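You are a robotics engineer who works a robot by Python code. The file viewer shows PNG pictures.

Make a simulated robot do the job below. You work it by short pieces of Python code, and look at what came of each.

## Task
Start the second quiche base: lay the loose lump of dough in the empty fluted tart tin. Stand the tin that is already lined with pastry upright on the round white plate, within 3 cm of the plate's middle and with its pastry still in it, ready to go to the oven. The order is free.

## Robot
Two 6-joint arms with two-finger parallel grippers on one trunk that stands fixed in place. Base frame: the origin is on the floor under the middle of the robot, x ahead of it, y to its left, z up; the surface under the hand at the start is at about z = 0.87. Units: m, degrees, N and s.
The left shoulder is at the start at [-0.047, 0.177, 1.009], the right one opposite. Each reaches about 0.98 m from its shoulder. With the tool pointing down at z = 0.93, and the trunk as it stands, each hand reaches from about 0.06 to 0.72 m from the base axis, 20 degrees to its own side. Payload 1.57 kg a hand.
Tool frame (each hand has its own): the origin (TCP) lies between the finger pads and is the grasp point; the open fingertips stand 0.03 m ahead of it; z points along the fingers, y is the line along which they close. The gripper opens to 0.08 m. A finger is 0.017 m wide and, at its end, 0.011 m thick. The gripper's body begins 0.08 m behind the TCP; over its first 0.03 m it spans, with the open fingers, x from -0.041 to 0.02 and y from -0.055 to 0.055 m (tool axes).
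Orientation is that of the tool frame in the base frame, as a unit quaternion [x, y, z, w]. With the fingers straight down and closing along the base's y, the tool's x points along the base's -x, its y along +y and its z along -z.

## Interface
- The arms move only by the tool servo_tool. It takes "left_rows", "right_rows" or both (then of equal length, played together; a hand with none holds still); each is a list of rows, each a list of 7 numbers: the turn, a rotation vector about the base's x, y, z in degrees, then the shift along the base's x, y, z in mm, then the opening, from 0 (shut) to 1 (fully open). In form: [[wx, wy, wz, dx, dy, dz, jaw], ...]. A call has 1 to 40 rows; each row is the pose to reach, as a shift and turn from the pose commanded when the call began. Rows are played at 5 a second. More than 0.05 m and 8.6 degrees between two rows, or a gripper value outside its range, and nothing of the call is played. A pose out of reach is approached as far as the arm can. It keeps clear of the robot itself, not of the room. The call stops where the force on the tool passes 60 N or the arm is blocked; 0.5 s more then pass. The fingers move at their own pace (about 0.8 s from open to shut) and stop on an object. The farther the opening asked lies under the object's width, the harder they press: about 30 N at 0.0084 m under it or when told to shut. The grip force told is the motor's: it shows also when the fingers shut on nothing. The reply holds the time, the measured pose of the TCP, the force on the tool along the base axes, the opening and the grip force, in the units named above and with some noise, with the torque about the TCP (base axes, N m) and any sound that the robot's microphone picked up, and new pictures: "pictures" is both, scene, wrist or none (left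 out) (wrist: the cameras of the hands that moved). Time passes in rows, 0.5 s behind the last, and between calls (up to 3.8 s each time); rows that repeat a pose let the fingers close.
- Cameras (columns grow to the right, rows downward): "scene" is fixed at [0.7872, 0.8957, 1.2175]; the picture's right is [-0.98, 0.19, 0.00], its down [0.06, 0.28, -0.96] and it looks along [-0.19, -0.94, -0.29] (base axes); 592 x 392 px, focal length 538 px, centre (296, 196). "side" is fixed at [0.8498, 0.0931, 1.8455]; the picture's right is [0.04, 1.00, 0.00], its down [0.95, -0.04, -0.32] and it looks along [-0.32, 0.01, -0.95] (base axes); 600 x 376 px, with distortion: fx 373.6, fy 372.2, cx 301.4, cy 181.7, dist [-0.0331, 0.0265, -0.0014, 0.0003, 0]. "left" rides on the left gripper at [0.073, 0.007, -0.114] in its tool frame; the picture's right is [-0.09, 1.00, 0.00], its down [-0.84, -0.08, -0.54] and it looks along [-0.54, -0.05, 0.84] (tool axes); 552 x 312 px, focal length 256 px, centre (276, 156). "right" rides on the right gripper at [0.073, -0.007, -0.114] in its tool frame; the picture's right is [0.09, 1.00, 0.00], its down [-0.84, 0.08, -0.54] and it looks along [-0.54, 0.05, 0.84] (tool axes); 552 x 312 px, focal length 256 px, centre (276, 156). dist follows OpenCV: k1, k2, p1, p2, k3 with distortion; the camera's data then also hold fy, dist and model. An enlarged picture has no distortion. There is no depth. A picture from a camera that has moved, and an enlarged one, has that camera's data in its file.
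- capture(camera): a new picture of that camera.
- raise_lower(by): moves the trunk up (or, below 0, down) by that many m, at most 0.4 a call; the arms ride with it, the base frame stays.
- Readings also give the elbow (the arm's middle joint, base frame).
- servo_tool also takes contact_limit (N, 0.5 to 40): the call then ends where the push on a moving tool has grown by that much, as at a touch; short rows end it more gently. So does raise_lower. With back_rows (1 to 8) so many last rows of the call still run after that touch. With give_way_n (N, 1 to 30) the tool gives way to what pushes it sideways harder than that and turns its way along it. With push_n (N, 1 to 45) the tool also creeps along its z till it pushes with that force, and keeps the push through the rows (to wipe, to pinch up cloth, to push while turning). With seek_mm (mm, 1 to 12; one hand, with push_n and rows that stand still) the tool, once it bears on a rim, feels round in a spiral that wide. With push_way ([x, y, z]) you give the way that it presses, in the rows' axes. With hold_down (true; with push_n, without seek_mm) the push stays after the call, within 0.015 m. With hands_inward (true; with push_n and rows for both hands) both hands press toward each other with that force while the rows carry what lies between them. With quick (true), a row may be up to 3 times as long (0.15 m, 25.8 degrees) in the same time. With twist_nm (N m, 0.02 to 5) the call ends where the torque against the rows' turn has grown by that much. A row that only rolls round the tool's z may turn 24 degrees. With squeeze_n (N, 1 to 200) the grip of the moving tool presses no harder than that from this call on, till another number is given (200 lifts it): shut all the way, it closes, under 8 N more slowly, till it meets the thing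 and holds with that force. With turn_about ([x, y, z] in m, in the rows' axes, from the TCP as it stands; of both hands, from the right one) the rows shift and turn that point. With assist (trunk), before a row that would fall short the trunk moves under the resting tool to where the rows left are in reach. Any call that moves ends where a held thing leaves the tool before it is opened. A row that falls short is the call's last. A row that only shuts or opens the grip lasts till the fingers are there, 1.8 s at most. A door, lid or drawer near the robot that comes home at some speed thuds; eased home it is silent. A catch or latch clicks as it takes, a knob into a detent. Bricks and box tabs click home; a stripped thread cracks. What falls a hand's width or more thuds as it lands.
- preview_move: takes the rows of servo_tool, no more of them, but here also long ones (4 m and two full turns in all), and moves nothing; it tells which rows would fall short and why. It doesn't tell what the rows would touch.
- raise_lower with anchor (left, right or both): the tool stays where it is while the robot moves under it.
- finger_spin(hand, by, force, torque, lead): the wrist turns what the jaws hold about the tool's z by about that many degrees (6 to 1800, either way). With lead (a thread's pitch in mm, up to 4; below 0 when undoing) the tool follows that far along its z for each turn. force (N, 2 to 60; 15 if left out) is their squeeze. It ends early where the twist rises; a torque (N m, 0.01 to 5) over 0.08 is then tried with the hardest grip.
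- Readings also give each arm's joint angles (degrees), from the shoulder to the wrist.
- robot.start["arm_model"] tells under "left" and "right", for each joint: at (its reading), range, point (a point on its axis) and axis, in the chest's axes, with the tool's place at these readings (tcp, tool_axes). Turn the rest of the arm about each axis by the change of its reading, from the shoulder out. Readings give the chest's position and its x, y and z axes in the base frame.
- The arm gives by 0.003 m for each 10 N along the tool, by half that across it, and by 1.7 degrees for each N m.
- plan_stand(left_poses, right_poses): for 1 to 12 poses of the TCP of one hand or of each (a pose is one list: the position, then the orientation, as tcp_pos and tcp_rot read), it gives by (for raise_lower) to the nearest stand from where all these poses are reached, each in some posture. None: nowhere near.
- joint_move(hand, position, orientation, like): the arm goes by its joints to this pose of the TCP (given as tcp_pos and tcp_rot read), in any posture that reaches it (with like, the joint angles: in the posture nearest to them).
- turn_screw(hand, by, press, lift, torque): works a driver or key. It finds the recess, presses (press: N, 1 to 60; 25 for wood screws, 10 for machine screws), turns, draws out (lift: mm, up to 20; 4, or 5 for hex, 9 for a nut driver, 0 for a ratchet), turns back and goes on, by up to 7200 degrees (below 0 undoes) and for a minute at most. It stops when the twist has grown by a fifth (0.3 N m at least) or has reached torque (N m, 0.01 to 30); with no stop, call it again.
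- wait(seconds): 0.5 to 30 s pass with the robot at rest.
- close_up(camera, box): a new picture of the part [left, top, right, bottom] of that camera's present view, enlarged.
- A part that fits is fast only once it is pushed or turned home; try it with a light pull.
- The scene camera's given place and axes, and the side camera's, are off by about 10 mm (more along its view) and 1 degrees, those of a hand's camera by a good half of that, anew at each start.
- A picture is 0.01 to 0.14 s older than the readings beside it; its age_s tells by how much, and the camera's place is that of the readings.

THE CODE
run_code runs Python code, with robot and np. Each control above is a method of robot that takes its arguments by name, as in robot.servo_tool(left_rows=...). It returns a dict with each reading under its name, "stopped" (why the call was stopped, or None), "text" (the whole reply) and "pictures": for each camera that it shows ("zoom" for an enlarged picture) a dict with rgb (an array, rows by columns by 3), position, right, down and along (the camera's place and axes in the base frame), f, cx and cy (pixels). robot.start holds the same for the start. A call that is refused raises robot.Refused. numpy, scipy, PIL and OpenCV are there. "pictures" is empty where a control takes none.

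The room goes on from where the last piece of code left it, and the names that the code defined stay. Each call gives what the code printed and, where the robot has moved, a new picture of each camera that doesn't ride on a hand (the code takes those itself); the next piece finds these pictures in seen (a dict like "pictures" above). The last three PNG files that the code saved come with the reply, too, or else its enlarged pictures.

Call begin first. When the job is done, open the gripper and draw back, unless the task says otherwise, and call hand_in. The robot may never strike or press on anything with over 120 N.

Request:
begin()

```text
The code runs in /workdir/runs/start0.
clock: 0.0
left_tcp_pos: [0.4677, 0.2568, 1.111]
left_tcp_rot: [0.0, 1.0, 0.0, 0.0]
left_contact_force: [0.2, -0.3, 0.5]
left_wrist_torque: [-0.04, 0.0, 0.03]
left_grip_width: 0.0798
left_grasp_force: 0.1
left_joint angles: [9.7, 10.4, 0.0, 81.4, 1.2, 82.8, -9.8]
left_elbow: [0.0548, 0.1859, 1.3362]
right_tcp_pos: [0.5631, -0.113, 1.1754]
right_tcp_rot: [0.0, 1.0, 0.0, 0.0]
right_contact_force: [-0.1, 0.4, 1.6]
right_wrist_torque: [0.0, -0.01, 0.0]
right_grip_width: 0.0802
right_grasp_force: 0.0
right_joint angles: [-6.5, 35.2, 0.0, 55.6, -0.8, 82.7, 6.5]
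right_elbow: [0.1851, -0.1568, 1.2592]
trunk travel left (down, up): [-0.29, 0.038]
chest position: [-0.0755, -0.0004, 1.0126]
chest axes: [[0.9919, 0.0, -0.1267], [0.0, 1.0, 0.0], [0.1267, 0.0, 0.9919]]
at 0 s; pictures: scene, side
```

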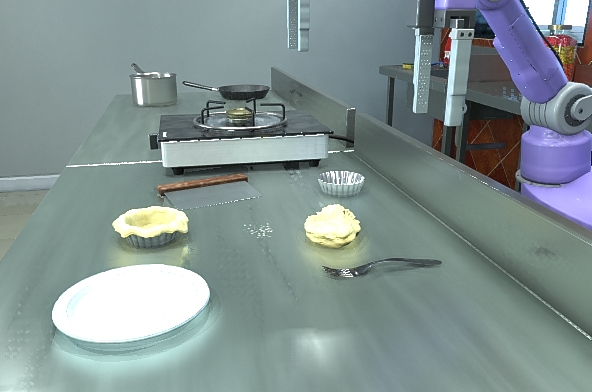

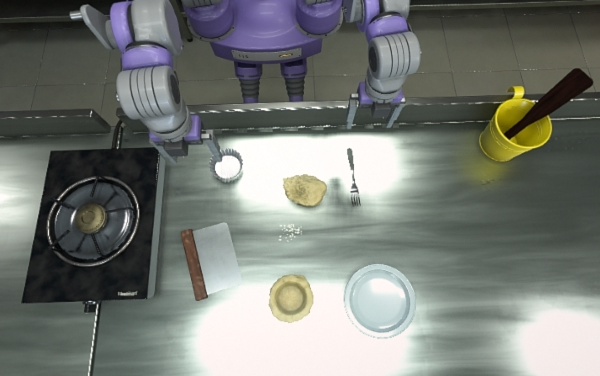

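```python
import numpy as np, json
from PIL import Image
print({k:v for k,v in robot.start.items() if k not in('pictures','text')})
for k,p in robot.start['pictures'].items():
    print(k,{a:(b if a!='rgb' else b.shape) for a,b in p.items()})
z1=robot.close_up(camera='side',box=[190,130,390,255])
z2=robot.close_up(camera='side',box=[240,235,440,360])
z3=robot.close_up(camera='scene',box=[260,150,420,256])
for z in (z1,z2,z3):
    print({a:(b if a!='rgb' else b.shape) for a,b in z['pictures']['zoom'].items()})
```

```text
{'stopped': None, 'clock': 0.0, 'left_tcp_pos': [0.4677, 0.2568, 1.111], 'left_tcp_rot': [0.0, 1.0, 0.0, 0.0], 'left_contact_force': [0.2, -0.3, 0.5], 'left_wrist_torque': [-0.04, 0.0, 0.03], 'left_grip_width': 0.0798, 'left_grasp_force': 0.1, 'left_joint angles': [9.7, 10.4, 0.0, 81.4, 1.2, 82.8, -9.8], 'left_elbow': [0.0548, 0.1859, 1.3362], 'right_tcp_pos': [0.5631, -0.113, 1.1754], 'right_tcp_rot': [0.0, 1.0, 0.0, 0.0], 'right_contact_force': [-0.1, 0.4, 1.6], 'right_wrist_torque': [0.0, -0.01, 0.0], 'right_grip_width': 0.0802, 'right_grasp_force': 0.0, 'right_joint angles': [-6.5, 35.2, 0.0, 55.6, -0.8, 82.7, 6.5], 'right_elbow': [0.1851, -0.1568, 1.2592], 'trunk travel left (down, up)': [-0.29, 0.038], 'chest position': [-0.0755, -0.0004, 1.0126], 'chest axes': [[0.9919, 0.0, -0.1267], [0.0, 1.0, 0.0], [0.1267, 0.0, 0.9919]], 'arm_model': {'left': {'at': [9.69, 10.37, 0.0, 81.39, 1.23, 82.82, -9.76], 'range': [[-129.0, 129.0], [-52.0, 84.0], [0.0, 0.0], [28.0, 167.0], [-164.0, 164.0], [-115.0, 115.0], [-172.0, 172.0]], 'point': [[0.03, 0.1766, -0.1619], [0.03, 0.1766, 0.0], [0.0483, 0.1797, 0.1013], [0.0909, 0.187, 0.3376], [0.3996, 0.2397, 0.3851], [0.4982, 0.2565, 0.385], [0.5065, 0.2565, 0.3206]], 'axis': [[0.0, 0.0, 1.0], [0.0, 0.0, 0.0], [0.0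, 0.0, 0.0], [0.0, 0.0, 0.0], [-0.9857, -0.1683, 0.0], [-0.1682, 0.9855, -0.0215], [-0.1268, 0.0, 0.9919]], 'slides': [False, False, False, False, False, False, False], 'tcp': [0.5261, 0.2565, 0.1668], 'tool_axes': [[-0.9919, 0.0, -0.1268], [0.0, 1.0, 0.0], [0.1268, 0.0, -0.9919]]}, 'right': {'at': [-6.46, 35.17, 0.0, 55.57, -0.83, 82.72, 6.51], 'range': [[-129.0, 129.0], [-52.0, 84.0], [0.0, 0.0], [28.0, 167.0], [-164.0, 164.0], [-115.0, 115.0], [-172.0, 172.0]], 'point': [[0.03, -0.1766, -0.1619], [0.03, -0.1766, 0.0], [0.0889, -0.1699, 0.0842], [0.2264, -0.1543, 0.2806], [0.4861, -0.125, 0.4597], [0.5854, -0.1137, 0.4597], [0.5937, -0.1137, 0.3952]], 'axis': [[0.0, 0.0, -1.0], [0.0, 0.0, 0.0], [0.0, 0.0, 0.0], [0.0, 0.0, 0.0], [0.9937, 0.1124, 0.0], [-0.1124, 0.9936, -0.0145], [0.1275, 0.0, -0.9918]], 'slides': [False, False, False, False, False, False, False], 'tcp': [0.6135, -0.1137, 0.2415], 'tool_axes': [[-0.9918, 0.0, -0.1275], [0.0, 1.0, 0.0], [0.1275, 0.0, -0.9918]]}}}
scene {'position': array([0.7872, 0.8957, 1.2175]), 'right': array([-0.9808,  0.1949,  0.    ]), 'down': array([ 0.0558,  0.281 , -0.9581]), 'along': array([-0.1867, -0.9397, -0.2865]), 'f': 538.5, 'cx': 296.0, 'cy': 196.0, 'age_s': 0.062, 'rgb': (392, 592, 3)}
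right {'position': array([ 0.489 , -0.1203,  1.2897]), 'right': array([-0.0927,  0.9957, -0.0012]), 'down': array([0.8372, 0.0786, 0.5412]), 'along': array([ 0.539 ,  0.0492, -0.8408]), 'f': 255.9, 'cx': 276.0, 'cy': 156.0, 'age_s': 0.029, 'rgb': (312, 552, 3)}
left {'position': array([0.3947, 0.2635, 1.2259]), 'right': array([ 9.200e-02,  9.958e-01, -4.000e-04]), 'down': array([ 0.837 , -0.0771,  0.5418]), 'along': array([ 0.5395, -0.0502, -0.8405]), 'f': 255.9, 'cx': 276.0, 'cy': 156.0, 'age_s': 0.053, 'rgb': (312, 552, 3)}
side {'position': array([0.8498, 0.0931, 1.8455]), 'right': array([0.0399, 0.9992, 0.    ]), 'down': array([ 0.9482, -0.0378, -0.3153]), 'along': array([-0.3151,  0.0126, -0.949 ]), 'f': 373.6, 'cx': 301.4, 'cy': 181.7, 'fy': 372.2, 'dist': array([-0.0331,  0.0265, -0.0014,  0.0003,  0.    ]), 'model': 'radial', 'age_s': 0.11, 'rgb': (376, 600, 3)}
{'position': array([0.8498, 0.0931, 1.8455]), 'right': array([0.0399, 0.9992, 0.    ]), 'down': array([ 0.9482, -0.0378, -0.3153]), 'along': array([-0.3151,  0.0126, -0.949 ]), 'f': 1116.4, 'cx': 334.2, 'cy': 155.4, 'age_s': 0.11, 'rgb': (377, 600, 3)}
{'position': array([0.8498, 0.0931, 1.8455]), 'right': array([0.0399, 0.9992, 0.    ]), 'down': array([ 0.9482, -0.0378, -0.3153]), 'along': array([-0.3151,  0.0126, -0.949 ]), 'f': 1105.1, 'cx': 184.4, 'cy': -158.6, 'age_s': 0.11, 'rgb': (377, 600, 3)}
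{'position': array([0.7872, 0.8957, 1.2175]), 'right': array([-0.9808,  0.1949,  0.    ]), 'down': array([ 0.0558,  0.281 , -0.9581]), 'along': array([-0.1867, -0.9397, -0.2865]), 'f': 1991.5, 'cx': 133.3, 'cy': 170.1, 'age_s': 0.062, 'rgb': (392, 592, 3)}
at 0 s; pictures: 002_zoom.png, 003_zoom.png, 004_zoom.png
```

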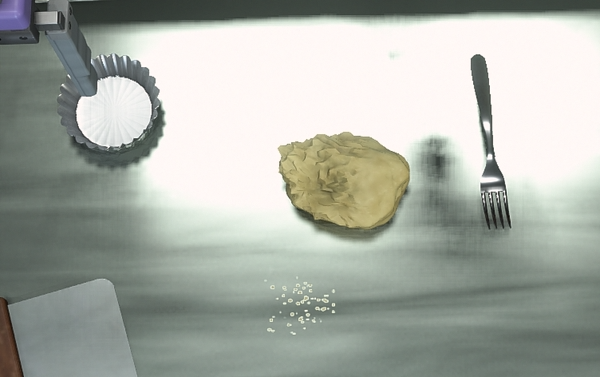

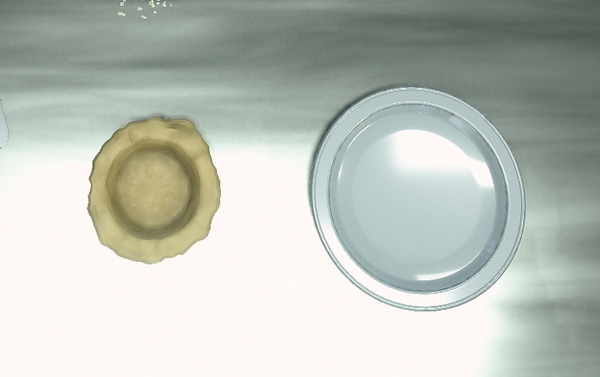

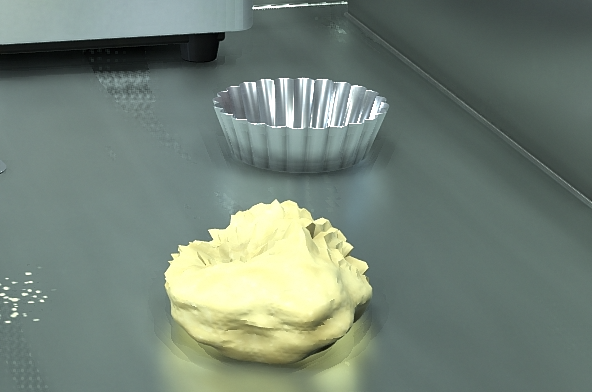

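```python
import cv2
from scipy.spatial.transform import Rotation as R
def ray(p,u,v):
    if 'dist' in p:
        K=np.array([[p['f'],0,p['cx']],[0,p['fy'],p['cy']],[0,0,1]])
        x,y=cv2.undistortPoints(np.array([[[u,v]]],float),K,np.array(p['dist']))[0,0]
    else:
        x,y=(u-p['cx'])/p['f'],(v-p['cy'])/p['f']
    d=np.array(p['along'])+x*np.array(p['right'])+y*np.array(p['down'])
    return np.array(p['position']),d/np.linalg.norm(d)
def onz(p,u,v,z):
    o,d=ray(p,u,v); return o+d*(z-o[2])/d[2]
def proj(p,P):
    q=np.array(P)-p['position']
    w=q@p['along']; return np.array([p['cx']+p['f']*(q@p['right'])/w,p['cy']+p.get('fy',p['f'])*(q@p['down'])/w])
def tri(*obs):
    A=np.zeros((3,3));b=np.zeros(3);rs=[]
    for p,u,v in obs:
        o,d=ray(p,u,v);M=np.eye(3)-np.outer(d,d);A+=M;b+=M@o;rs.append((o,M))
    X=np.linalg.solve(A,b)
    return X,[float(np.linalg.norm(M@(X-o))) for o,M in rs]
np.set_printoptions(precision=4,suppress=True)
Z1,Z2,Z3=[z['pictures']['zoom'] for z in (z1,z2,z3)]
SC=robot.start['pictures']['scene'];SD=robot.start['pictures']['side']
print('tin rim',tri((Z1,108,104),(Z3,301,103)))
print('dough',tri((Z1,344,180),(Z3,268,275)))
print('lined',tri((Z2,154,190),(SC,150,219)))
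print('plate',tri((Z2,418,198),(SC,132,300)))
for n,pts,z in (('tin',[(57,104),(160,104),(108,54),(108,154)],0.90),('dough',[(279,150),(410,175),(340,133),(350,229)],0.895)):
    print(n,[onz(Z1,u,v,z) for u,v in pts])
for n,pts,z in (('lined',[(88,190),(221,190),(154,117),(154,264)],0.905),('plate',[(311,198),(525,198),(418,87),(418,310)],0.89)):
    print(n,[onz(Z2,u,v,z) for u,v in pts])
z4=robot.close_up(camera='scene',box=[90,180,210,260])
Image.fromarray(robot.start['pictures']['left']['rgb']).resize((1104,624)).save('l.png')
Image.fromarray(robot.start['pictures']['right']['rgb']).resize((1104,624)).save('r.png')
Image.fromarray(z4['pictures']['zoom']['rgb']).save('z.png')
```

```text
tin rim (array([ 0.4999, -0.0873,  0.95  ]), [0.0015444229451935364, 0.0015444229451935828])
dough (array([0.5702, 0.1125, 0.9285]), [0.002186281975555088, 0.0021862819755550334])
lined (array([0.8454, 0.0709, 0.9426]), [0.010380705588609311, 0.010380705588609446])
plate (array([0.858 , 0.2823, 0.9117]), [0.008864736330529708, 0.00886473633052978])
tin [array([ 0.4768, -0.1434,  0.9   ]), array([ 0.4805, -0.0501,  0.9   ]), array([ 0.4293, -0.0984,  0.9   ]), array([ 0.5265, -0.0961,  0.9   ])]
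dough [array([0.5271, 0.0564, 0.895 ]), array([0.5553, 0.1725, 0.895 ]), array([0.5131, 0.1118, 0.895 ]), array([0.6028, 0.1169, 0.895 ])]
lined [array([0.8323, 0.0155, 0.905 ]), array([0.8366, 0.1234, 0.905 ]), array([0.7768, 0.0708, 0.905 ]), array([0.8906, 0.0673, 0.905 ])]
plate [array([0.8457, 0.1976, 0.89  ]), array([0.8527, 0.3735, 0.89  ]), array([0.7598, 0.2951, 0.89  ]), array([0.934 , 0.2765, 0.89  ])]
at 0 s; pictures: l.png, r.png, z.png
```

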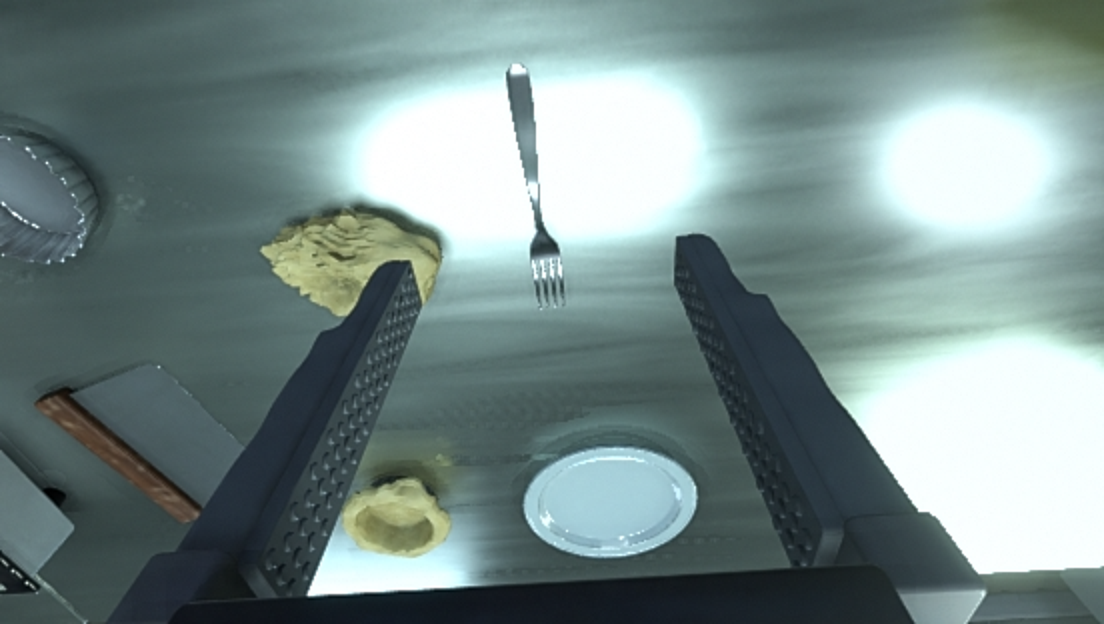

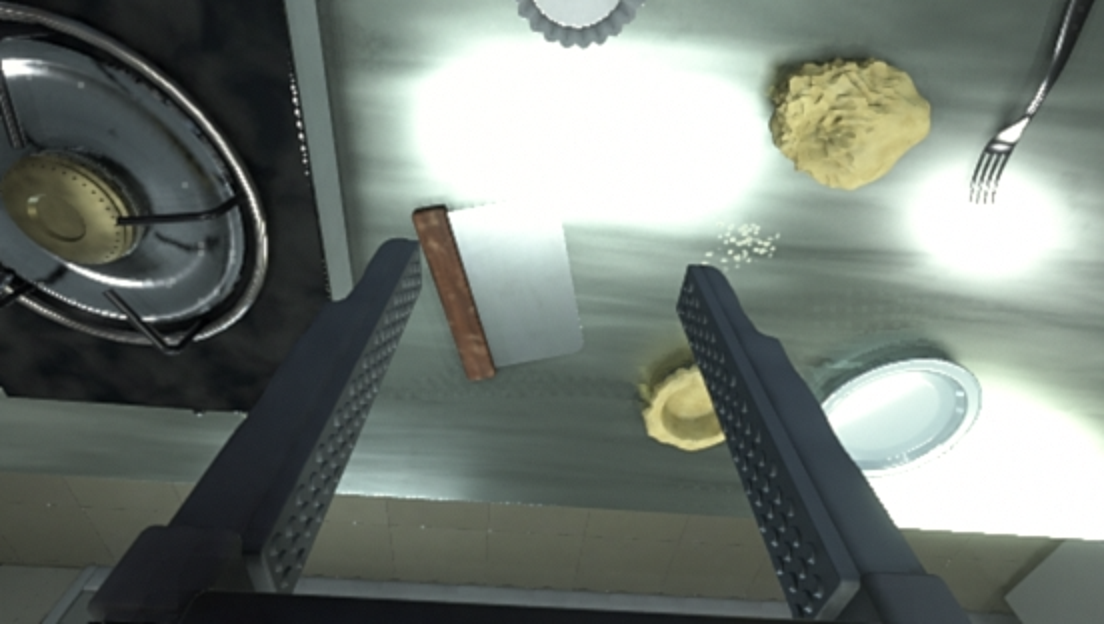

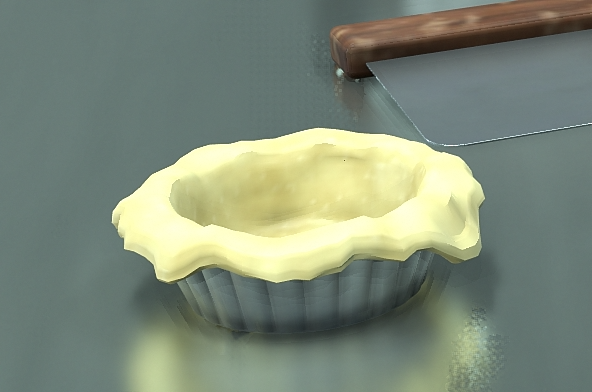

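```python
L0=robot.start['pictures']['left'];R0=robot.start['pictures']['right']
def pr(n,*o):
    print(n)
    for i in range(len(o)):
        for j in range(i+1,len(o)):
            print('  ',i,j,tri(o[i],o[j]))
pr('forktip',(L0,550/2,307/2),(R0,983/2,203/2),(Z1,497,228),(SC,327,273))
pr('flour',(R0,745/2,243/2),(Z1,302,303),(SC,259,230))
pr('lined',(L0,397/2,519/2),(R0,693/2,405/2),(Z2,154,190),(SC,150,219))
pr('plate',(L0,611/2,499/2),(Z2,418,198),(SC,132,300))
pr('scraper corner',(L0,157/2,364/2),(R0,552/2,203/2),(Z1,110,281),(SC,259,196))
for z in (0.9,0.93,0.96,1.0):
  for x,y in ((0.8,0.07),(0.85,0.28)):
    print(z,x,y,robot.plan_stand(left_poses=[[x,y,z,0,1,0,0]])['text'][:200])
```

```text
forktip
   0 1 (array([0.6062, 0.2425, 0.8904]), [0.0007595154144746469, 0.0007595154144745374])
   0 2 (array([0.6056, 0.2444, 0.8911]), [0.0021381498133306066, 0.002138149813330541])
   0 3 (array([0.6072, 0.2395, 0.8996]), [0.007224116362631893, 0.007224116362631873])
   1 2 (array([0.6065, 0.2461, 0.8884]), [0.0014177395029828712, 0.001417739502982967])
   1 3 (array([0.6076, 0.2327, 0.9008]), [0.0038950945558825366, 0.003895094555882435])
   2 3 (array([0.6124, 0.2436, 0.9071]), [0.002203449682295348, 0.002203449682295062])
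flour
   0 1 (array([0.6647, 0.07  , 0.8752]), [0.0029900796906072325, 0.002990079690607271])
   0 2 (array([0.67  , 0.0548, 0.9004]), [0.013680872586980797, 0.013680872586980483])
   1 2 (array([0.6779, 0.0728, 0.9135]), [0.007540954009373327, 0.007540954009373268])
lined
   0 1 (array([0.8444, 0.06  , 0.8954]), [0.0016132138446373783, 0.0016132138446373397])
   0 2 (array([0.8338, 0.0675, 0.9054]), [0.0016698165172592725, 0.0016698165172592283])
   0 3 (array([0.847 , 0.0596, 0.9198]), [0.02033099021283618, 0.020330990212835888])
   1 2 (array([0.8372, 0.0634, 0.8978]), [0.006195846243422169, 0.006195846243422279])
   1 3 (array([0.8433, 0.0494, 0.9222]), [0.018886388350228555, 0.018886388350228413])
   2 3 (array([0.8454, 0.0709, 0.9426]), [0.010380705588609311, 0.010380705588609446])
plate
   0 1 (array([0.849 , 0.2846, 0.8854]), [0.0018327603900112211, 0.001832760390011189])
   0 2 (array([0.8592, 0.2783, 0.8955]), [0.015307532900357875, 0.015307532900357735])
   1 2 (array([0.858 , 0.2823, 0.9117]), [0.008864736330529708, 0.00886473633052978])
scraper corner
   0 1 (array([ 0.6441, -0.1066,  0.8745]), [0.001470164217163656, 0.0014701642171635401])
   0 2 (array([ 0.6371, -0.096 ,  0.883 ]), [0.0014745863580203447, 0.00147458635802013])
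   0 3 (array([ 0.6486, -0.1028,  0.8997]), [0.021264993747181535, 0.02126499374718156])
   1 2 (array([ 0.6402, -0.1008,  0.8826]), [0.0061273616610032985, 0.006127361661003311])
   1 3 (array([ 0.6476, -0.1103,  0.9093]), [0.014461764493948377, 0.014461764493948207])
   2 3 (array([ 0.6558, -0.0872,  0.9236]), [0.008490216105677864, 0.008490216105677927])
0.9 0.8 0.07 by: None
0.9 0.85 0.28 by: None
0.93 0.8 0.07 by: None
0.93 0.85 0.28 by: None
0.96 0.8 0.07 by: None
0.96 0.85 0.28 by: None
1.0 0.8 0.07 by: None
1.0 0.85 0.28 by: None
at 0 s; pictures: scene, side
```

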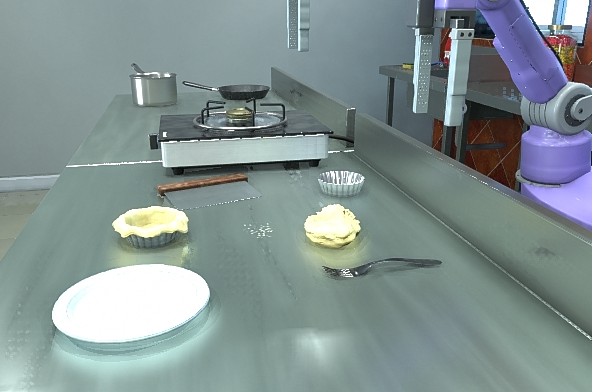

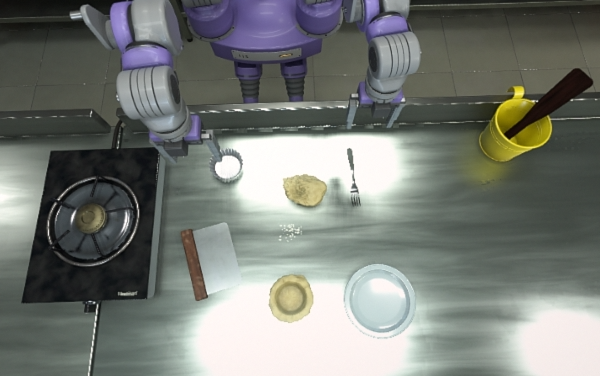

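```python
DOWN=R.from_quat([0,1,0,0])
def ori(pitch=0,yaw=0,roll=0):
    # pitch: fingers lean forward(+x); yaw about base z; roll about tool z
    return R.from_euler('z',yaw,degrees=True)*R.from_euler('y',-pitch,degrees=True)*DOWN*R.from_euler('z',roll,degrees=True)
print(ori(30).as_matrix())
for pitch in (15,30,45,60,75,90):
  for x,y,z in ((0.84,0.07,0.9),(0.85,0.28,0.91),(0.84,0.07,1.0)):
    print(pitch,x,y,z,robot.plan_stand(left_poses=[[x,y,z,*ori(pitch).as_quat()]])['text'][:200])
```

```text
[[-0.866  0.     0.5  ]
 [ 0.     1.     0.   ]
 [-0.5    0.    -0.866]]
15 0.84 0.07 0.9 by: None
15 0.85 0.28 0.91 by: None
15 0.84 0.07 1.0 by: None
30 0.84 0.07 0.9 by: None
30 0.85 0.28 0.91 by: None
30 0.84 0.07 1.0 by: None
45 0.84 0.07 0.9 by: None
45 0.85 0.28 0.91 by: None
45 0.84 0.07 1.0 by: None
60 0.84 0.07 0.9 by: 0.0
60 0.85 0.28 0.91 by: 0.0
60 0.84 0.07 1.0 by: 0.0
75 0.84 0.07 0.9 by: 0.0
75 0.85 0.28 0.91 by: 0.0
75 0.84 0.07 1.0 by: 0.0
90 0.84 0.07 0.9 by: 0.0
90 0.85 0.28 0.91 by: 0.0
90 0.84 0.07 1.0 by: 0.0
at 0 s; pictures: scene, side
```

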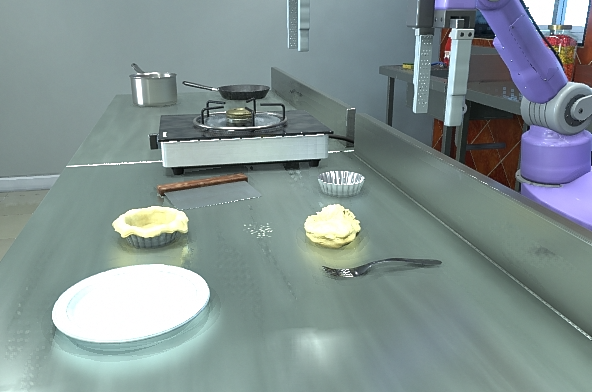

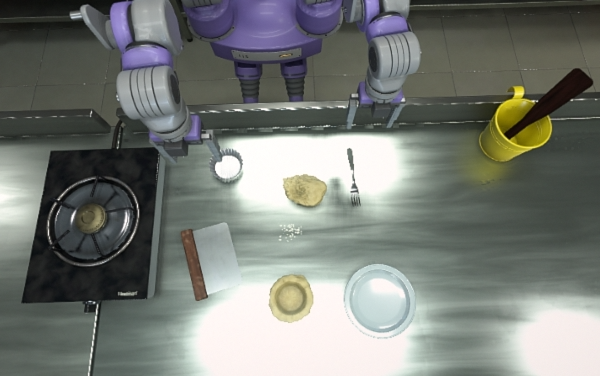

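```python
state={'left':dict(p=np.array(robot.start['left_tcp_pos']),r=R.from_quat(robot.start['left_tcp_rot']),j=1.0),
       'right':dict(p=np.array(robot.start['right_tcp_pos']),r=R.from_quat(robot.start['right_tcp_rot']),j=1.0)}
last=None
def rows_to(hand,p=None,r=None,j=None,step=0.025,astep=6,hold=0,nmin=1):
    s=state[hand]
    p=s['p'] if p is None else np.array(p,float); r=s['r'] if r is None else r; j=s['j'] if j is None else j
    dp=p-s['p']; w=(r*s['r'].inv()).as_rotvec(degrees=True)
    n=int(max(nmin,np.ceil(np.linalg.norm(dp)/step),np.ceil(np.linalg.norm(w)/astep)))
    rows=[[*(w*k/n),*(dp*1000*k/n),s['j']+(j-s['j'])*k/n] for k in range(1,n+1)]
    rows+= [rows[-1]]*hold
    return [[float(x) for x in q] for q in rows],p,r,j
def show(o,hand):
    print('t',o['clock'],'stop',o['stopped'],'pos',o[hand+'_tcp_pos'],'F',o[hand+'_contact_force'],'T',o[hand+'_wrist_torque'],'w',o[hand+'_grip_width'],'gf',o[hand+'_grasp_force'],'J',o[hand+'_joint angles'],'elb',o[hand+'_elbow'])
def mv(hand,p=None,r=None,j=None,step=0.025,astep=6,hold=0,nmin=1,verbose=False,**kw):
    global last
    rows,p,r,j=rows_to(hand,p,r,j,step,astep,hold,nmin)
    assert len(rows)<=40,len(rows)
    o=robot.servo_tool(**{hand+'_rows':rows},**kw); last=o
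    pm=np.array(o[hand+'_tcp_pos']);rm=R.from_quat(o[hand+'_tcp_rot'])
    ep=np.linalg.norm(pm-p);er=np.degrees((rm*r.inv()).magnitude())
    show(o,hand); print('   err mm %.1f deg %.1f'%(ep*1000,er))
    if o['stopped'] or verbose or ep>0.004 or er>2: print(o['text'])
    if o['stopped'] or ep>0.006: state[hand]=dict(p=pm,r=rm,j=j)
    else: state[hand]=dict(p=p,r=r,j=j)
    return o
def pv(hand,p=None,r=None,j=None):
    rows,_,_,_=rows_to(hand,p,r,j,0.04,8)
    o=robot.preview_move(**{hand+'_rows':rows}); print(o['text'][:700]); return o
pics={}
def cap(cam,name,scale=2,box=None):
    o=robot.capture(camera=cam) if box is None else robot.close_up(camera=cam,box=box)
    p=list(o['pictures'].values())[0]; pics[name]=p
    im=Image.fromarray(p['rgb']); im.resize((im.width*scale,im.height*scale),Image.BICUBIC).save(name+'.png'); return p
pv('left',[0.50,0.115,1.06],ori(-20))
o=mv('left',[0.50,0.115,1.06],ori(-20),verbose=True)
cap('left','d1')
```

```text
every row is in reach
t 1.9 stop None pos [0.4991, 0.1147, 1.0602] F [-0.4, 1.1, -0.8] T [0.03, -0.02, -0.03] w 0.0798 gf 0.1 J [-6.1, 30.1, 0.0, 83.2, 1.2, 102.9, 6.2] elb [0.1609, 0.1577, 1.2823]
   err mm 1.0 deg 0.3
clock: 1.9
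left_tcp_pos: [0.4991, 0.1147, 1.0602]
left_tcp_rot: [0.0, 0.984, 0.002, -0.175]
left_contact_force: [-0.4, 1.1, -0.8]
left_wrist_torque: [0.03, -0.02, -0.03]
left_grip_width: 0.0798
left_grasp_force: 0.1
left_joint angles: [-6.1, 30.1, 0.0, 83.2, 1.2, 102.9, 6.2]
left_elbow: [0.1609, 0.1577, 1.2823]
right_tcp_pos: [0.5632, -0.1131, 1.1753]
right_tcp_rot: [0.0, 1.0, 0.0, 0.001]
right_contact_force: [-0.4, 0.2, 0.1]
right_wrist_torque: [0.04, -0.01, -0.01]
right_grip_width: 0.0802
right_grasp_force: 0.0
right_joint angles: [-6.5, 35.2, 0.0, 55.6, -0.8, 82.7, 6.5]
right_elbow: [0.1841, -0.1545, 1.2637]
left joints allow a turn about the tool's z of: [170.0, -160.0]
trunk travel left (down, up): [-0.29, 0.038]
chest position: [-0.0754, -0.0004, 1.0127]
chest axes: [[0.9919, 0.0, -0.1268], [0.0, 1.0, 0.0], [0.1268, 0.0, 0.9919]]
at 2 s; pictures: scene, side, d1.png
```

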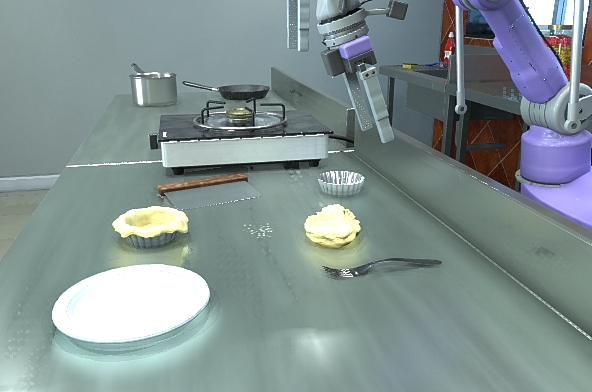

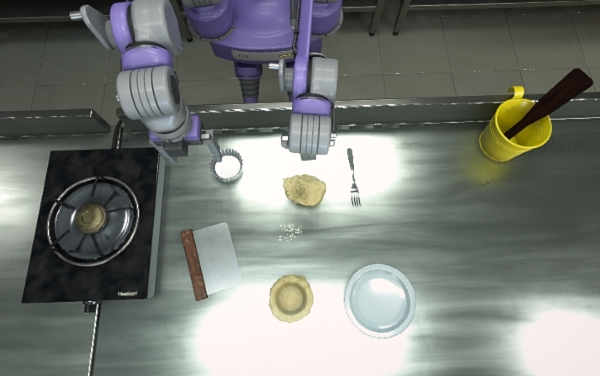

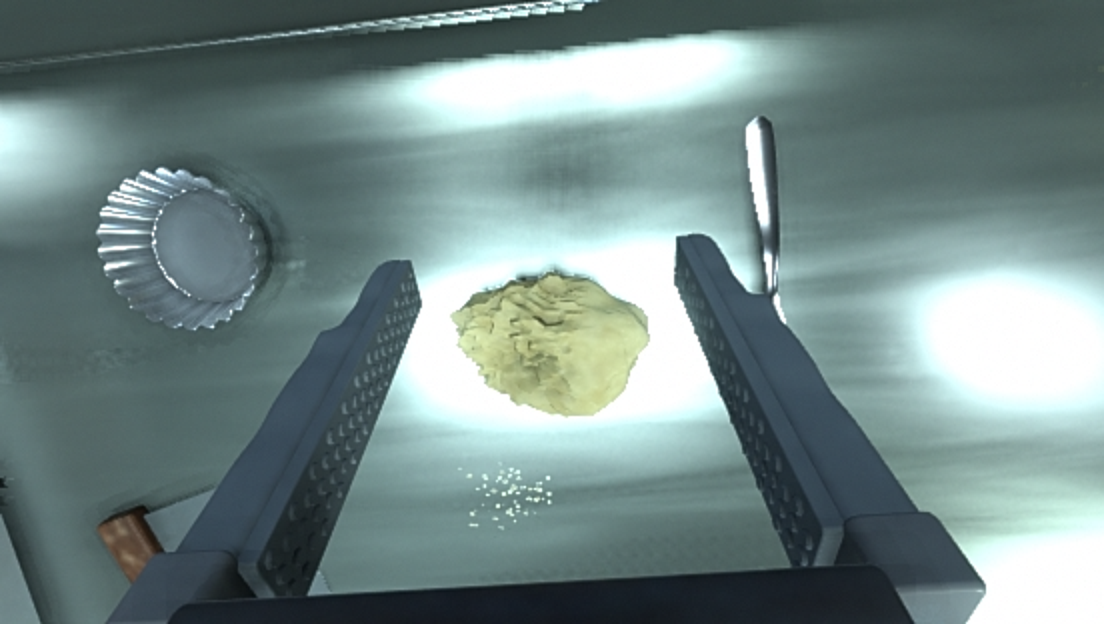

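```python
def capz(cam,name,P,half=0.075,save=True):
    o=robot.capture(camera=cam);p=list(o['pictures'].values())[0]; pics[name+'_full']=p
    c=proj(p,P); d=(np.array(P)-p['position'])@p['along']; h=half*p['f']/d
    H,W=p['rgb'].shape[:2]
    hw=min(h*1.3,W/2); hh=hw*H/W
    if hh<h*0.9: hh=min(h*0.9,H/2); hw=hh*W/H
    l=np.clip(c[0]-hw,0,W-2*hw);t=np.clip(c[1]-hh,0,H-2*hh)
    o=robot.close_up(camera=cam,box=[int(l),int(t),int(l+2*hw),int(t+2*hh)]);z=o['pictures']['zoom'];pics[name]=z
    return z
def sheet(names,fn,cols=2):
    ims=[pics[n]['rgb'] for n in names];h=max(i.shape[0] for i in ims);w=max(i.shape[1] for i in ims)
    S=np.zeros((h*((len(ims)+cols-1)//cols),w*cols,3),np.uint8)
    for k,i in enumerate(ims): S[(k//cols)*h:(k//cols)*h+i.shape[0],(k%cols)*w:(k%cols)*w+i.shape[1]]=i
    Image.fromarray(S).save(fn)
D=np.array([0.556,0.113,0.90])
capz('left','da',D,0.06)
mv('left',[0.53,0.113,1.01],ori(0));capz('left','db',D,0.06)
mv('left',[0.556,0.14,1.01],ori(0,-60));capz('left','dc',D,0.06)
mv('left',[0.556,0.15,1.01],ori(0,-120));capz('left','dd',D,0.06)
mv('left',[0.55,0.085,1.01],ori(0,50));capz('left','de',D,0.06)
mv('left',[0.556,0.075,1.01],ori(0,100));capz('left','df',D,0.06)
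sheet(['da','db','dc','dd','de','df'],'s.png')
```

```text
t 3.1 stop None pos [0.5287, 0.1101, 1.0103] F [0.2, 0.1, -1.1] T [0.02, 0.02, 0.0] w 0.0798 gf 0.1 J [-6.9, 22.4, 0.0, 94.5, -1.0, 82.7, 7.0] elb [0.1189, 0.163, 1.3058]
   err mm 3.2 deg 0.3
t 5.5 stop None pos [0.5548, 0.1405, 1.0106] F [-0.4, 0.1, 0.6] T [0.01, 0.01, 0.01] w 0.0798 gf 0.0 J [-3.5, 26.6, 0.0, 91.9, -0.3, 82.8, -56.7] elb [0.1442, 0.1679, 1.2934]
   err mm 1.4 deg 0.3
t 8.2 stop None pos [0.5541, 0.148, 1.0117] F [0.7, -1.0, 0.1] T [0.0, 0.02, 0.01] w 0.0798 gf 0.2 J [-2.7, 26.2, 0.0, 92.0, -0.2, 82.5, -117.3] elb [0.1447, 0.1669, 1.2978]
   err mm 3.2 deg 0.3
t 14.3 stop None pos [0.5507, 0.0839, 1.0107] F [-0.1, 0.8, 0.0] T [-0.01, -0.02, 0.0] w 0.0798 gf 0.0 J [-9.3, 26.7, 0.0, 91.9, -1.3, 82.8, 59.4] elb [0.1442, 0.1519, 1.2949]
   err mm 1.5 deg 0.1
t 16.5 stop None pos [0.5552, 0.0737, 1.0101] F [-1.2, -0.6, -0.6] T [0.0, -0.03, 0.0] w 0.0798 gf 0.0 J [-10.3, 28.3, 0.0, 91.0, -1.5, 83.1, 110.2] elb [0.1509, 0.145, 1.2892]
   err mm 1.5 deg 0.4
at 16 s; pictures: scene, side, s.png
```

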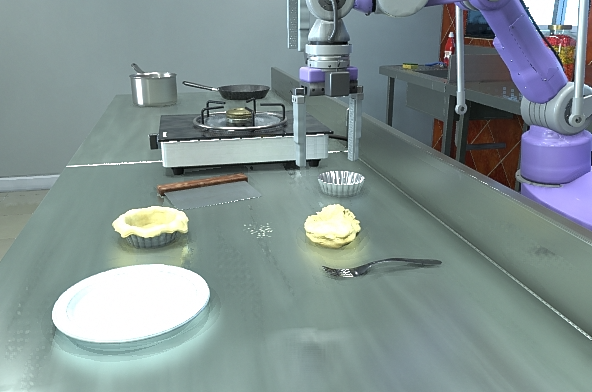

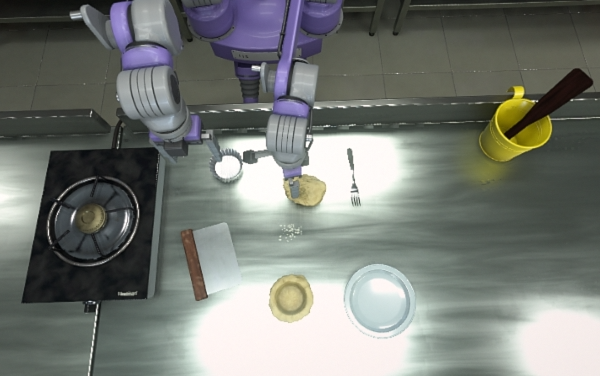

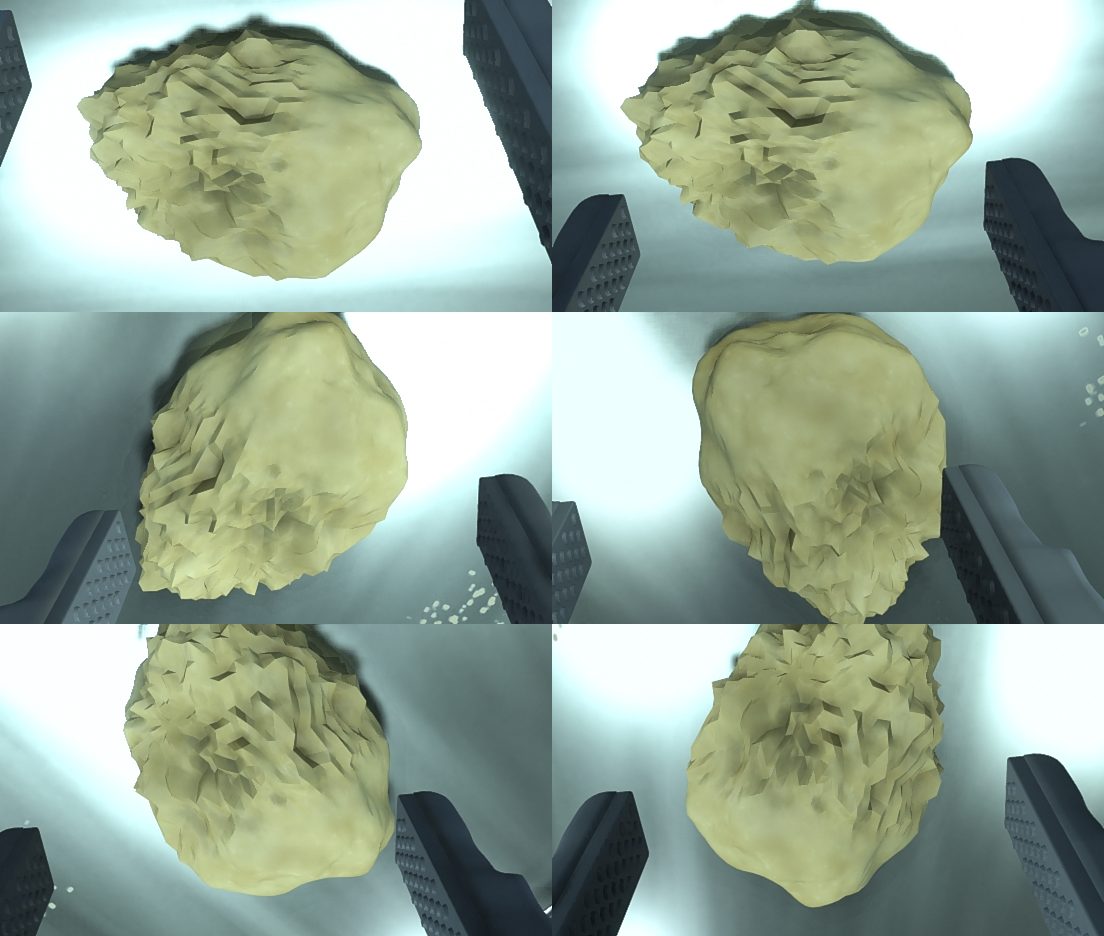

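```python
obs=[('da',280,163),('db',278,163),('dc',274,158),('dd',264,160),('de',279,175),('df',266,179)]
print(tri(*[(pics[n],u,v) for n,u,v in obs]))
def ymask(rgb):
    f=cv2.GaussianBlur(rgb,(0,0),1).astype(float)
    return ((f[...,0]-f[...,2])>8)&((f[...,1]-f[...,2])>15)
def biggest(m):
    n,lab,st,_=cv2.connectedComponentsWithStats(m.astype(np.uint8))
    k=1+np.argmax(st[1:,4]); from scipy.ndimage import binary_fill_holes
    return binary_fill_holes(lab==k)
def projN(p,P):
    q=P-p['position'];w=q@p['along']
    return p['cx']+p['f']*(q@p['right'])/w,p['cy']+p['f']*(q@p['down'])/w
xs=np.arange(0.49,0.63,0.001);ys=np.arange(0.04,0.19,0.001);zs=np.arange(0.872,0.96,0.002)
G=np.stack(np.meshgrid(xs,ys,zs,indexing='ij'),-1).reshape(-1,3)
def carve(names):
    ok=np.ones(len(G),bool)
    for n in names:
        p=pics[n];m=biggest(ymask(p['rgb']));u,v=projN(p,G);H,W=m.shape
        ins=(u>=0)&(u<W-1)&(v>=0)&(v<H-1)
        ok[ins]&=m[np.round(v[ins]).astype(int),np.round(u[ins]).astype(int)]
    return ok.reshape(len(xs),len(ys),len(zs))
V=carve(['da','db','dc','dd','de','df'])
for k in range(0,len(zs),3):
    I,J=np.nonzero(V[:,:,k])
    if len(I)==0: continue
    P=np.c_[xs[I],ys[J]]
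    ws=[np.ptp(P@[np.cos(a),np.sin(a)]) for a in np.radians(np.arange(-90,90,5))]
    print('%.3f'%zs[k],P.mean(0),'minw %.4f at %d'%(min(ws),np.arange(-90,90,5)[np.argmin(ws)]),'max %.4f'%max(ws))
```

```text
(array([0.5558, 0.1155, 0.9078]), [0.001798979567711055, 0.0024385978500815505, 0.0015851136449638538, 0.0037310337212111363, 0.002015627103305739, 0.003991833667001238])
0.872 [0.557  0.1042] minw 0.0807 at -5 max 0.1257
0.878 [0.5566 0.1051] minw 0.0813 at -10 max 0.1252
0.884 [0.5561 0.1061] minw 0.0817 at -15 max 0.1241
0.890 [0.5558 0.1068] minw 0.0812 at -15 max 0.1219
0.896 [0.5557 0.1071] minw 0.0939 at 20 max 0.2036
0.902 [0.5557 0.1069] minw 0.1361 at 15 max 0.2036
0.908 [0.5558 0.1075] minw 0.1369 at 15 max 0.2036
0.914 [0.5564 0.1089] minw 0.1376 at 15 max 0.2036
0.920 [0.5574 0.1106] minw 0.1381 at 15 max 0.2036
0.926 [0.5589 0.1127] minw 0.1364 at 20 max 0.2036
0.932 [0.5613 0.1149] minw 0.1371 at 20 max 0.2036
0.938 [0.5642 0.1178] minw 0.1390 at 0 max 0.2036
0.944 [0.5681 0.1209] minw 0.1390 at 0 max 0.2036
0.950 [0.5736 0.1232] minw 0.1390 at 0 max 0.2036
0.956 [0.5796 0.125 ] minw 0.1390 at 0 max 0.2036
at 16 s; pictures: none, as the robot has not moved
```

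```python
mv('left',[0.556,0.12,1.02],ori(0,0),astep=8)
capz('left','dg',D,0.075)
pv('left',[0.556,0.16,0.99],ori(25,-80))
mv('left',[0.556,0.16,0.99],ori(25,-80),astep=8);capz('left','dh',D,0.07)
pv('left',[0.56,0.18,0.97],ori(40,-90))
mv('left',[0.56,0.18,0.97],ori(40,-90));capz('left','di',D,0.07)
pv('left',[0.54,0.14,0.99],ori(25,-35))
mv('left',[0.54,0.14,0.99],ori(25,-35));capz('left','dj',D,0.07)
sheet(['dg','dh','di','dj'],'s.png')
```

```text
t 19.4 stop None pos [0.5544, 0.1181, 1.0203] F [0.3, 0.0, -0.8] T [0.0, 0.03, -0.02] w 0.0798 gf 0.0 J [-5.7, 26.4, 0.0, 90.3, -0.5, 82.6, 5.4] elb [0.142, 0.1617, 1.2958]
   err mm 2.5 deg 0.5
every row is in reach
t 22.1 stop None pos [0.5541, 0.1596, 0.9895] F [-0.3, -0.6, 0.0] T [0.0, -0.03, 0.0] w 0.0798 gf 0.1 J [7.7, 25.9, 0.0, 100.2, 26.2, 82.4, -91.1] elb [0.1381, 0.1979, 1.297]
   err mm 2.0 deg 0.0
every row is in reach
t 23.3 stop None pos [0.5591, 0.1803, 0.9689] F [0.1, 0.6, -0.2] T [0.03, -0.01, -0.03] w 0.0798 gf 0.1 J [13.9, 34.8, 0.0, 103.9, 40.3, 93.6, -105.3] elb [0.1765, 0.2226, 1.265]
   err mm 1.5 deg 0.2
every row is in reach
t 25.7 stop None pos [0.5383, 0.1397, 0.9904] F [-0.1, -0.4, 0.6] T [0.02, -0.01, 0.02] w 0.0798 gf 0.1 J [2.1, 13.2, 0.0, 106.5, 17.1, 63.3, -42.3] elb [0.0759, 0.1795, 1.3305]
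   err mm 1.8 deg 0.4
at 26 s; pictures: scene, side, s.png
```

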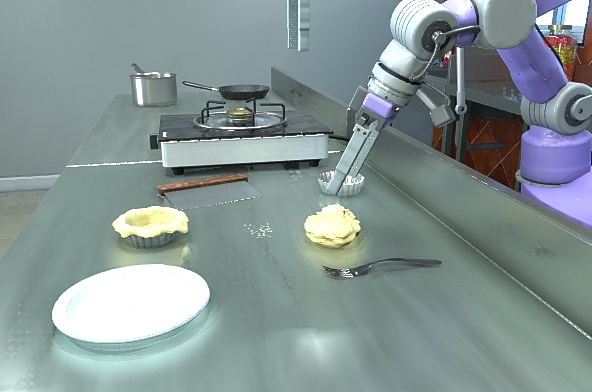

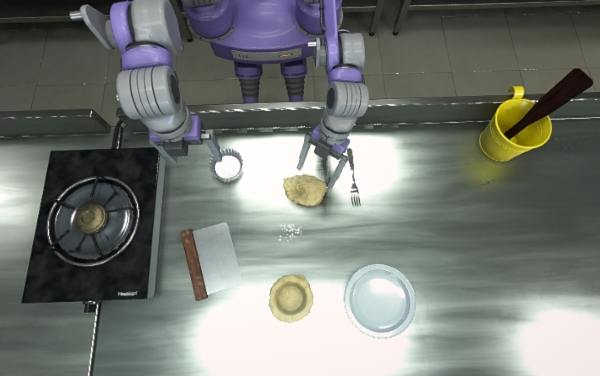

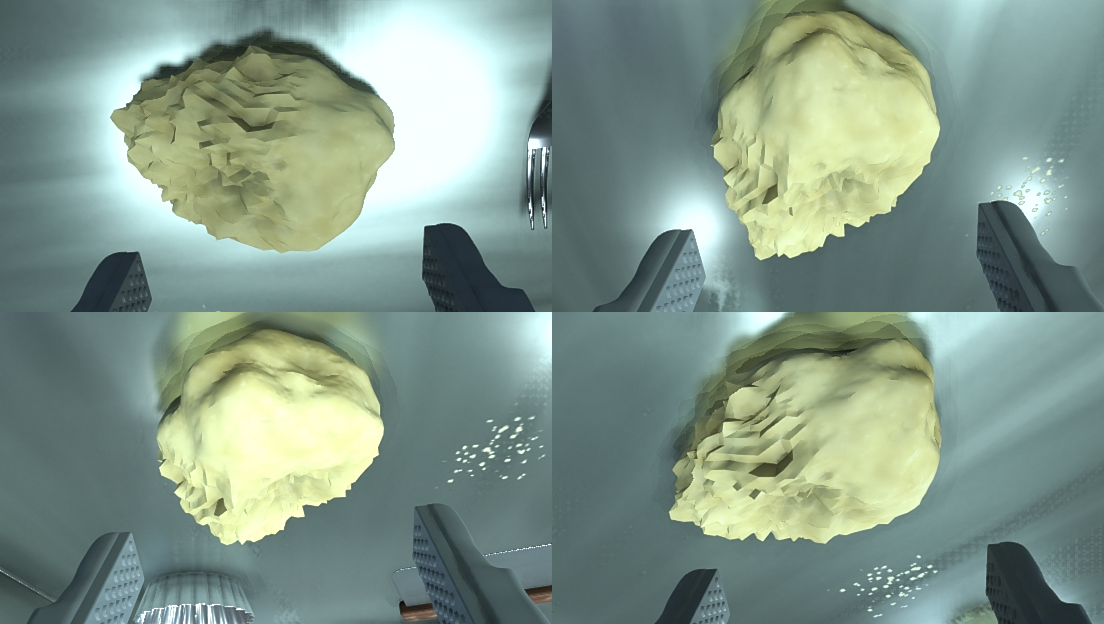

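```python
from scipy.optimize import least_squares
names=['da','db','dc','dd','de','df','dg','dh','di','dj']
sift=cv2.SIFT_create(contrastThreshold=0.008)
feat={}
for n in names:
    rgb=pics[n]['rgb'];g=cv2.cvtColor(rgb,cv2.COLOR_RGB2GRAY)
    g=cv2.createCLAHE(3,(4,4)).apply(g)
    m=cv2.erode(biggest(ymask(rgb)).astype(np.uint8),np.ones((5,5)))
    feat[n]=sift.detectAndCompute(g,m)
bf=cv2.BFMatcher();M=[]
for i,a in enumerate(names):
    for b in names[i+1:]:
        c=0
        for m1,m2 in bf.knnMatch(feat[a][1],feat[b][1],k=2):
            if m1.distance<0.72*m2.distance:
                pa=feat[a][0][m1.queryIdx].pt;pb=feat[b][0][m1.trainIdx].pt
                X,e=tri((pics[a],*pa),(pics[b],*pb))
                if e[0]<0.005 and np.linalg.norm(X-D)<0.09: M.append((a,pa,b,pb));c+=1
        print(a,b,c,end='; ')
def corr(p,d):
    C=np.c_[p['right'],p['down'],p['along']]
    C2=C@R.from_rotvec(d[3:]).as_matrix()
    q=dict(p);q['position']=p['position']+C@d[:3];q['right'],q['down'],q['along']=C2.T;return q
spot=[('da',280,163),('db',278,163),('dc',274,158),('dd',264,160),('de',279,175),('df',266,179),('dg',279,163)]
def res(d):
    P={n:corr(pics[n],d) for n in names};r=[]
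    for a,pa,b,pb in M:
        o1,d1=ray(P[a],*pa);o2,d2=ray(P[b],*pb);n=np.cross(d1,d2)
        r.append((o1-o2)@n/np.linalg.norm(n)*1000)
    X,e=tri(*[(P[n],u,v) for n,u,v in spot]); r+=list(np.array(e)*3000)
    return np.r_[r,d[:3]/0.005,d[3:]/0.01]
s=least_squares(res,np.zeros(6),loss='soft_l1',f_scale=0.5,x_scale=0.005)
dL=s.x;print('\n',dL[:3]*1000,np.degrees(dL[3:]),np.median(np.abs(res(np.zeros(6)))),np.median(np.abs(s.fun)))
print(tri(*[(corr(pics[n],dL),u,v) for n,u,v in spot]))
```

```text
da db 133; da dc 48; da dd 14; da de 75; da df 26; da dg 144; da dh 12; da di 2; da dj 19; db dc 41; db dd 10; db de 51; db df 13; db dg 126; db dh 9; db di 5; db dj 36; dc dd 47; dc de 22; dc df 8; dc dg 49; dc dh 21; dc di 5; dc dj 31; dd de 6; dd df 12; dd dg 11; dd dh 12; dd di 2; dd dj 5; de df 74; de dg 58; de dh 5; de di 5; de dj 11; df dg 16; df dh 1; df di 0; df dj 3; dg dh 8; dg di 2; dg dj 25; dh di 22; dh dj 20; di dj 7; 
 [ 4.0615 -5.7574 -0.6977] [-0.6936 -0.2487 -0.5271] 1.8267730545575545 0.4385035108525256
(array([0.5557, 0.1168, 0.9014]), [0.0003326260404381634, 0.0011259379845774827, 0.0005798907646902249, 0.00023880114304595572, 0.0007354897602948116, 0.0012074254326571387, 0.0005911891364783487])
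at 26 s; pictures: none, as the robot has not moved
```

```python
def C(n): return corr(pics[n],dL)
o=last; tp=np.array(o['left_tcp_pos']);tr=R.from_quat(o['left_tcp_rot'])
zz=cap('left','fing',1)
im=cv2.resize(zz['rgb'],None,fx=2,fy=2,interpolation=cv2.INTER_CUBIC).copy()
for P,col in ((pics['fing'],(255,0,0)),(C('fing'),(0,255,0))):
    for sx in(-1,1):
        for sy in(-1,1):
            for z in (0.03,0.0,-0.03):
                u,v=proj(P,tp+tr.apply([sx*0.0085,sy*0.04,z]));cv2.circle(im,(int(u*2+0.5),int(v*2+0.5)),2,col,-1)
Image.fromarray(im).save('f.png')
pts=[]
for a,pa,b,pb in M:
    A,B=C(a),C(b);X,e=tri((A,*pa),(B,*pb))
    ang=np.degrees(np.arccos(ray(A,*pa)[1]@ray(B,*pb)[1]))
    if e[0]<0.0006 and ang>10: pts.append(X)
pts=np.array(pts);print(len(pts),pts.min(0),pts.max(0))
def carve(names):
    ok=np.ones(len(G),bool);cnt=np.zeros(len(G))
    for n in names:
        p=C(n);m=biggest(ymask(p['rgb']));u,v=projN(p,G);H,W=m.shape
        ins=(u>=0)&(u<W-1)&(v>=0)&(v<H-1);cnt+=ins
        ok[ins]&=m[np.round(v[ins]).astype(int),np.round(u[ins]).astype(int)]
    return (ok&(cnt>5)).reshape(len(xs),len(ys),len(zs))
V=carve(names)
for k in range(0,len(zs),2):
    I,J=np.nonzero(V[:,:,k])
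    if len(I)==0: continue
    P=np.c_[xs[I],ys[J]]
    ws=[np.ptp(P@[np.cos(a),np.sin(a)]) for a in np.radians(np.arange(-90,90,5))]
    print('%.3f'%zs[k],P.mean(0),'minw %.4f at %d'%(min(ws),np.arange(-90,90,5)[np.argmin(ws)]),'max %.4f'%max(ws))
try:
    import matplotlib;matplotlib.use('Agg');import matplotlib.pyplot as plt
    fig,ax=plt.subplots(1,2,figsize=(14,7))
    Hh=np.where(V.any(2),zs[len(zs)-1-np.argmax(V[:,:,::-1],2)],np.nan)
    c=ax[0].pcolormesh(ys,xs,Hh,cmap='jet',vmin=0.87,vmax=0.93);ax[0].scatter(pts[:,1],pts[:,0],c=pts[:,2],cmap='jet',vmin=0.87,vmax=0.93,edgecolors='k');plt.colorbar(c);ax[0].set_aspect(1);ax[0].invert_yaxis();ax[0].grid()
    ax[1].pcolormesh(xs,zs,V.any(1).T);ax[1].scatter(pts[:,0],pts[:,2],s=5);ax[1].set_aspect(1)
    plt.savefig('h.png')
except Exception as e: print(e)
```

```text
698 [0.5153 0.0554 0.8465] [0.5944 0.1631 0.9604]
0.872 [0.5564 0.1063] minw 0.0859 at -15 max 0.1244
0.876 [0.5564 0.1072] minw 0.0865 at -20 max 0.1250
0.880 [0.5563 0.1079] minw 0.0867 at -20 max 0.1251
0.884 [0.5561 0.108 ] minw 0.0873 at -20 max 0.1243
0.888 [0.556  0.1082] minw 0.0869 at -15 max 0.1232
0.892 [0.5557 0.1079] minw 0.0845 at -15 max 0.1214
0.896 [0.5547 0.1079] minw 0.0796 at -20 max 0.1192
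0.900 [0.5533 0.1082] minw 0.0746 at -15 max 0.1156
0.904 [0.5519 0.1093] minw 0.0672 at -35 max 0.1108
0.908 [0.5511 0.1119] minw 0.0594 at -35 max 0.0985
0.912 [0.5506 0.1147] minw 0.0523 at -35 max 0.0852
0.916 [0.5502 0.1178] minw 0.0449 at -35 max 0.0721
0.920 [0.5499 0.1207] minw 0.0364 at -35 max 0.0601
0.924 [0.5496 0.1236] minw 0.0298 at -35 max 0.0483
0.928 [0.5491 0.1266] minw 0.0218 at -50 max 0.0372
0.932 [0.5492 0.1301] minw 0.0115 at -60 max 0.0247
0.936 [0.5516 0.1344] minw 0.0009 at -65 max 0.0032
No module named 'matplotlib'
at 26 s; pictures: fing.png, f.png
```

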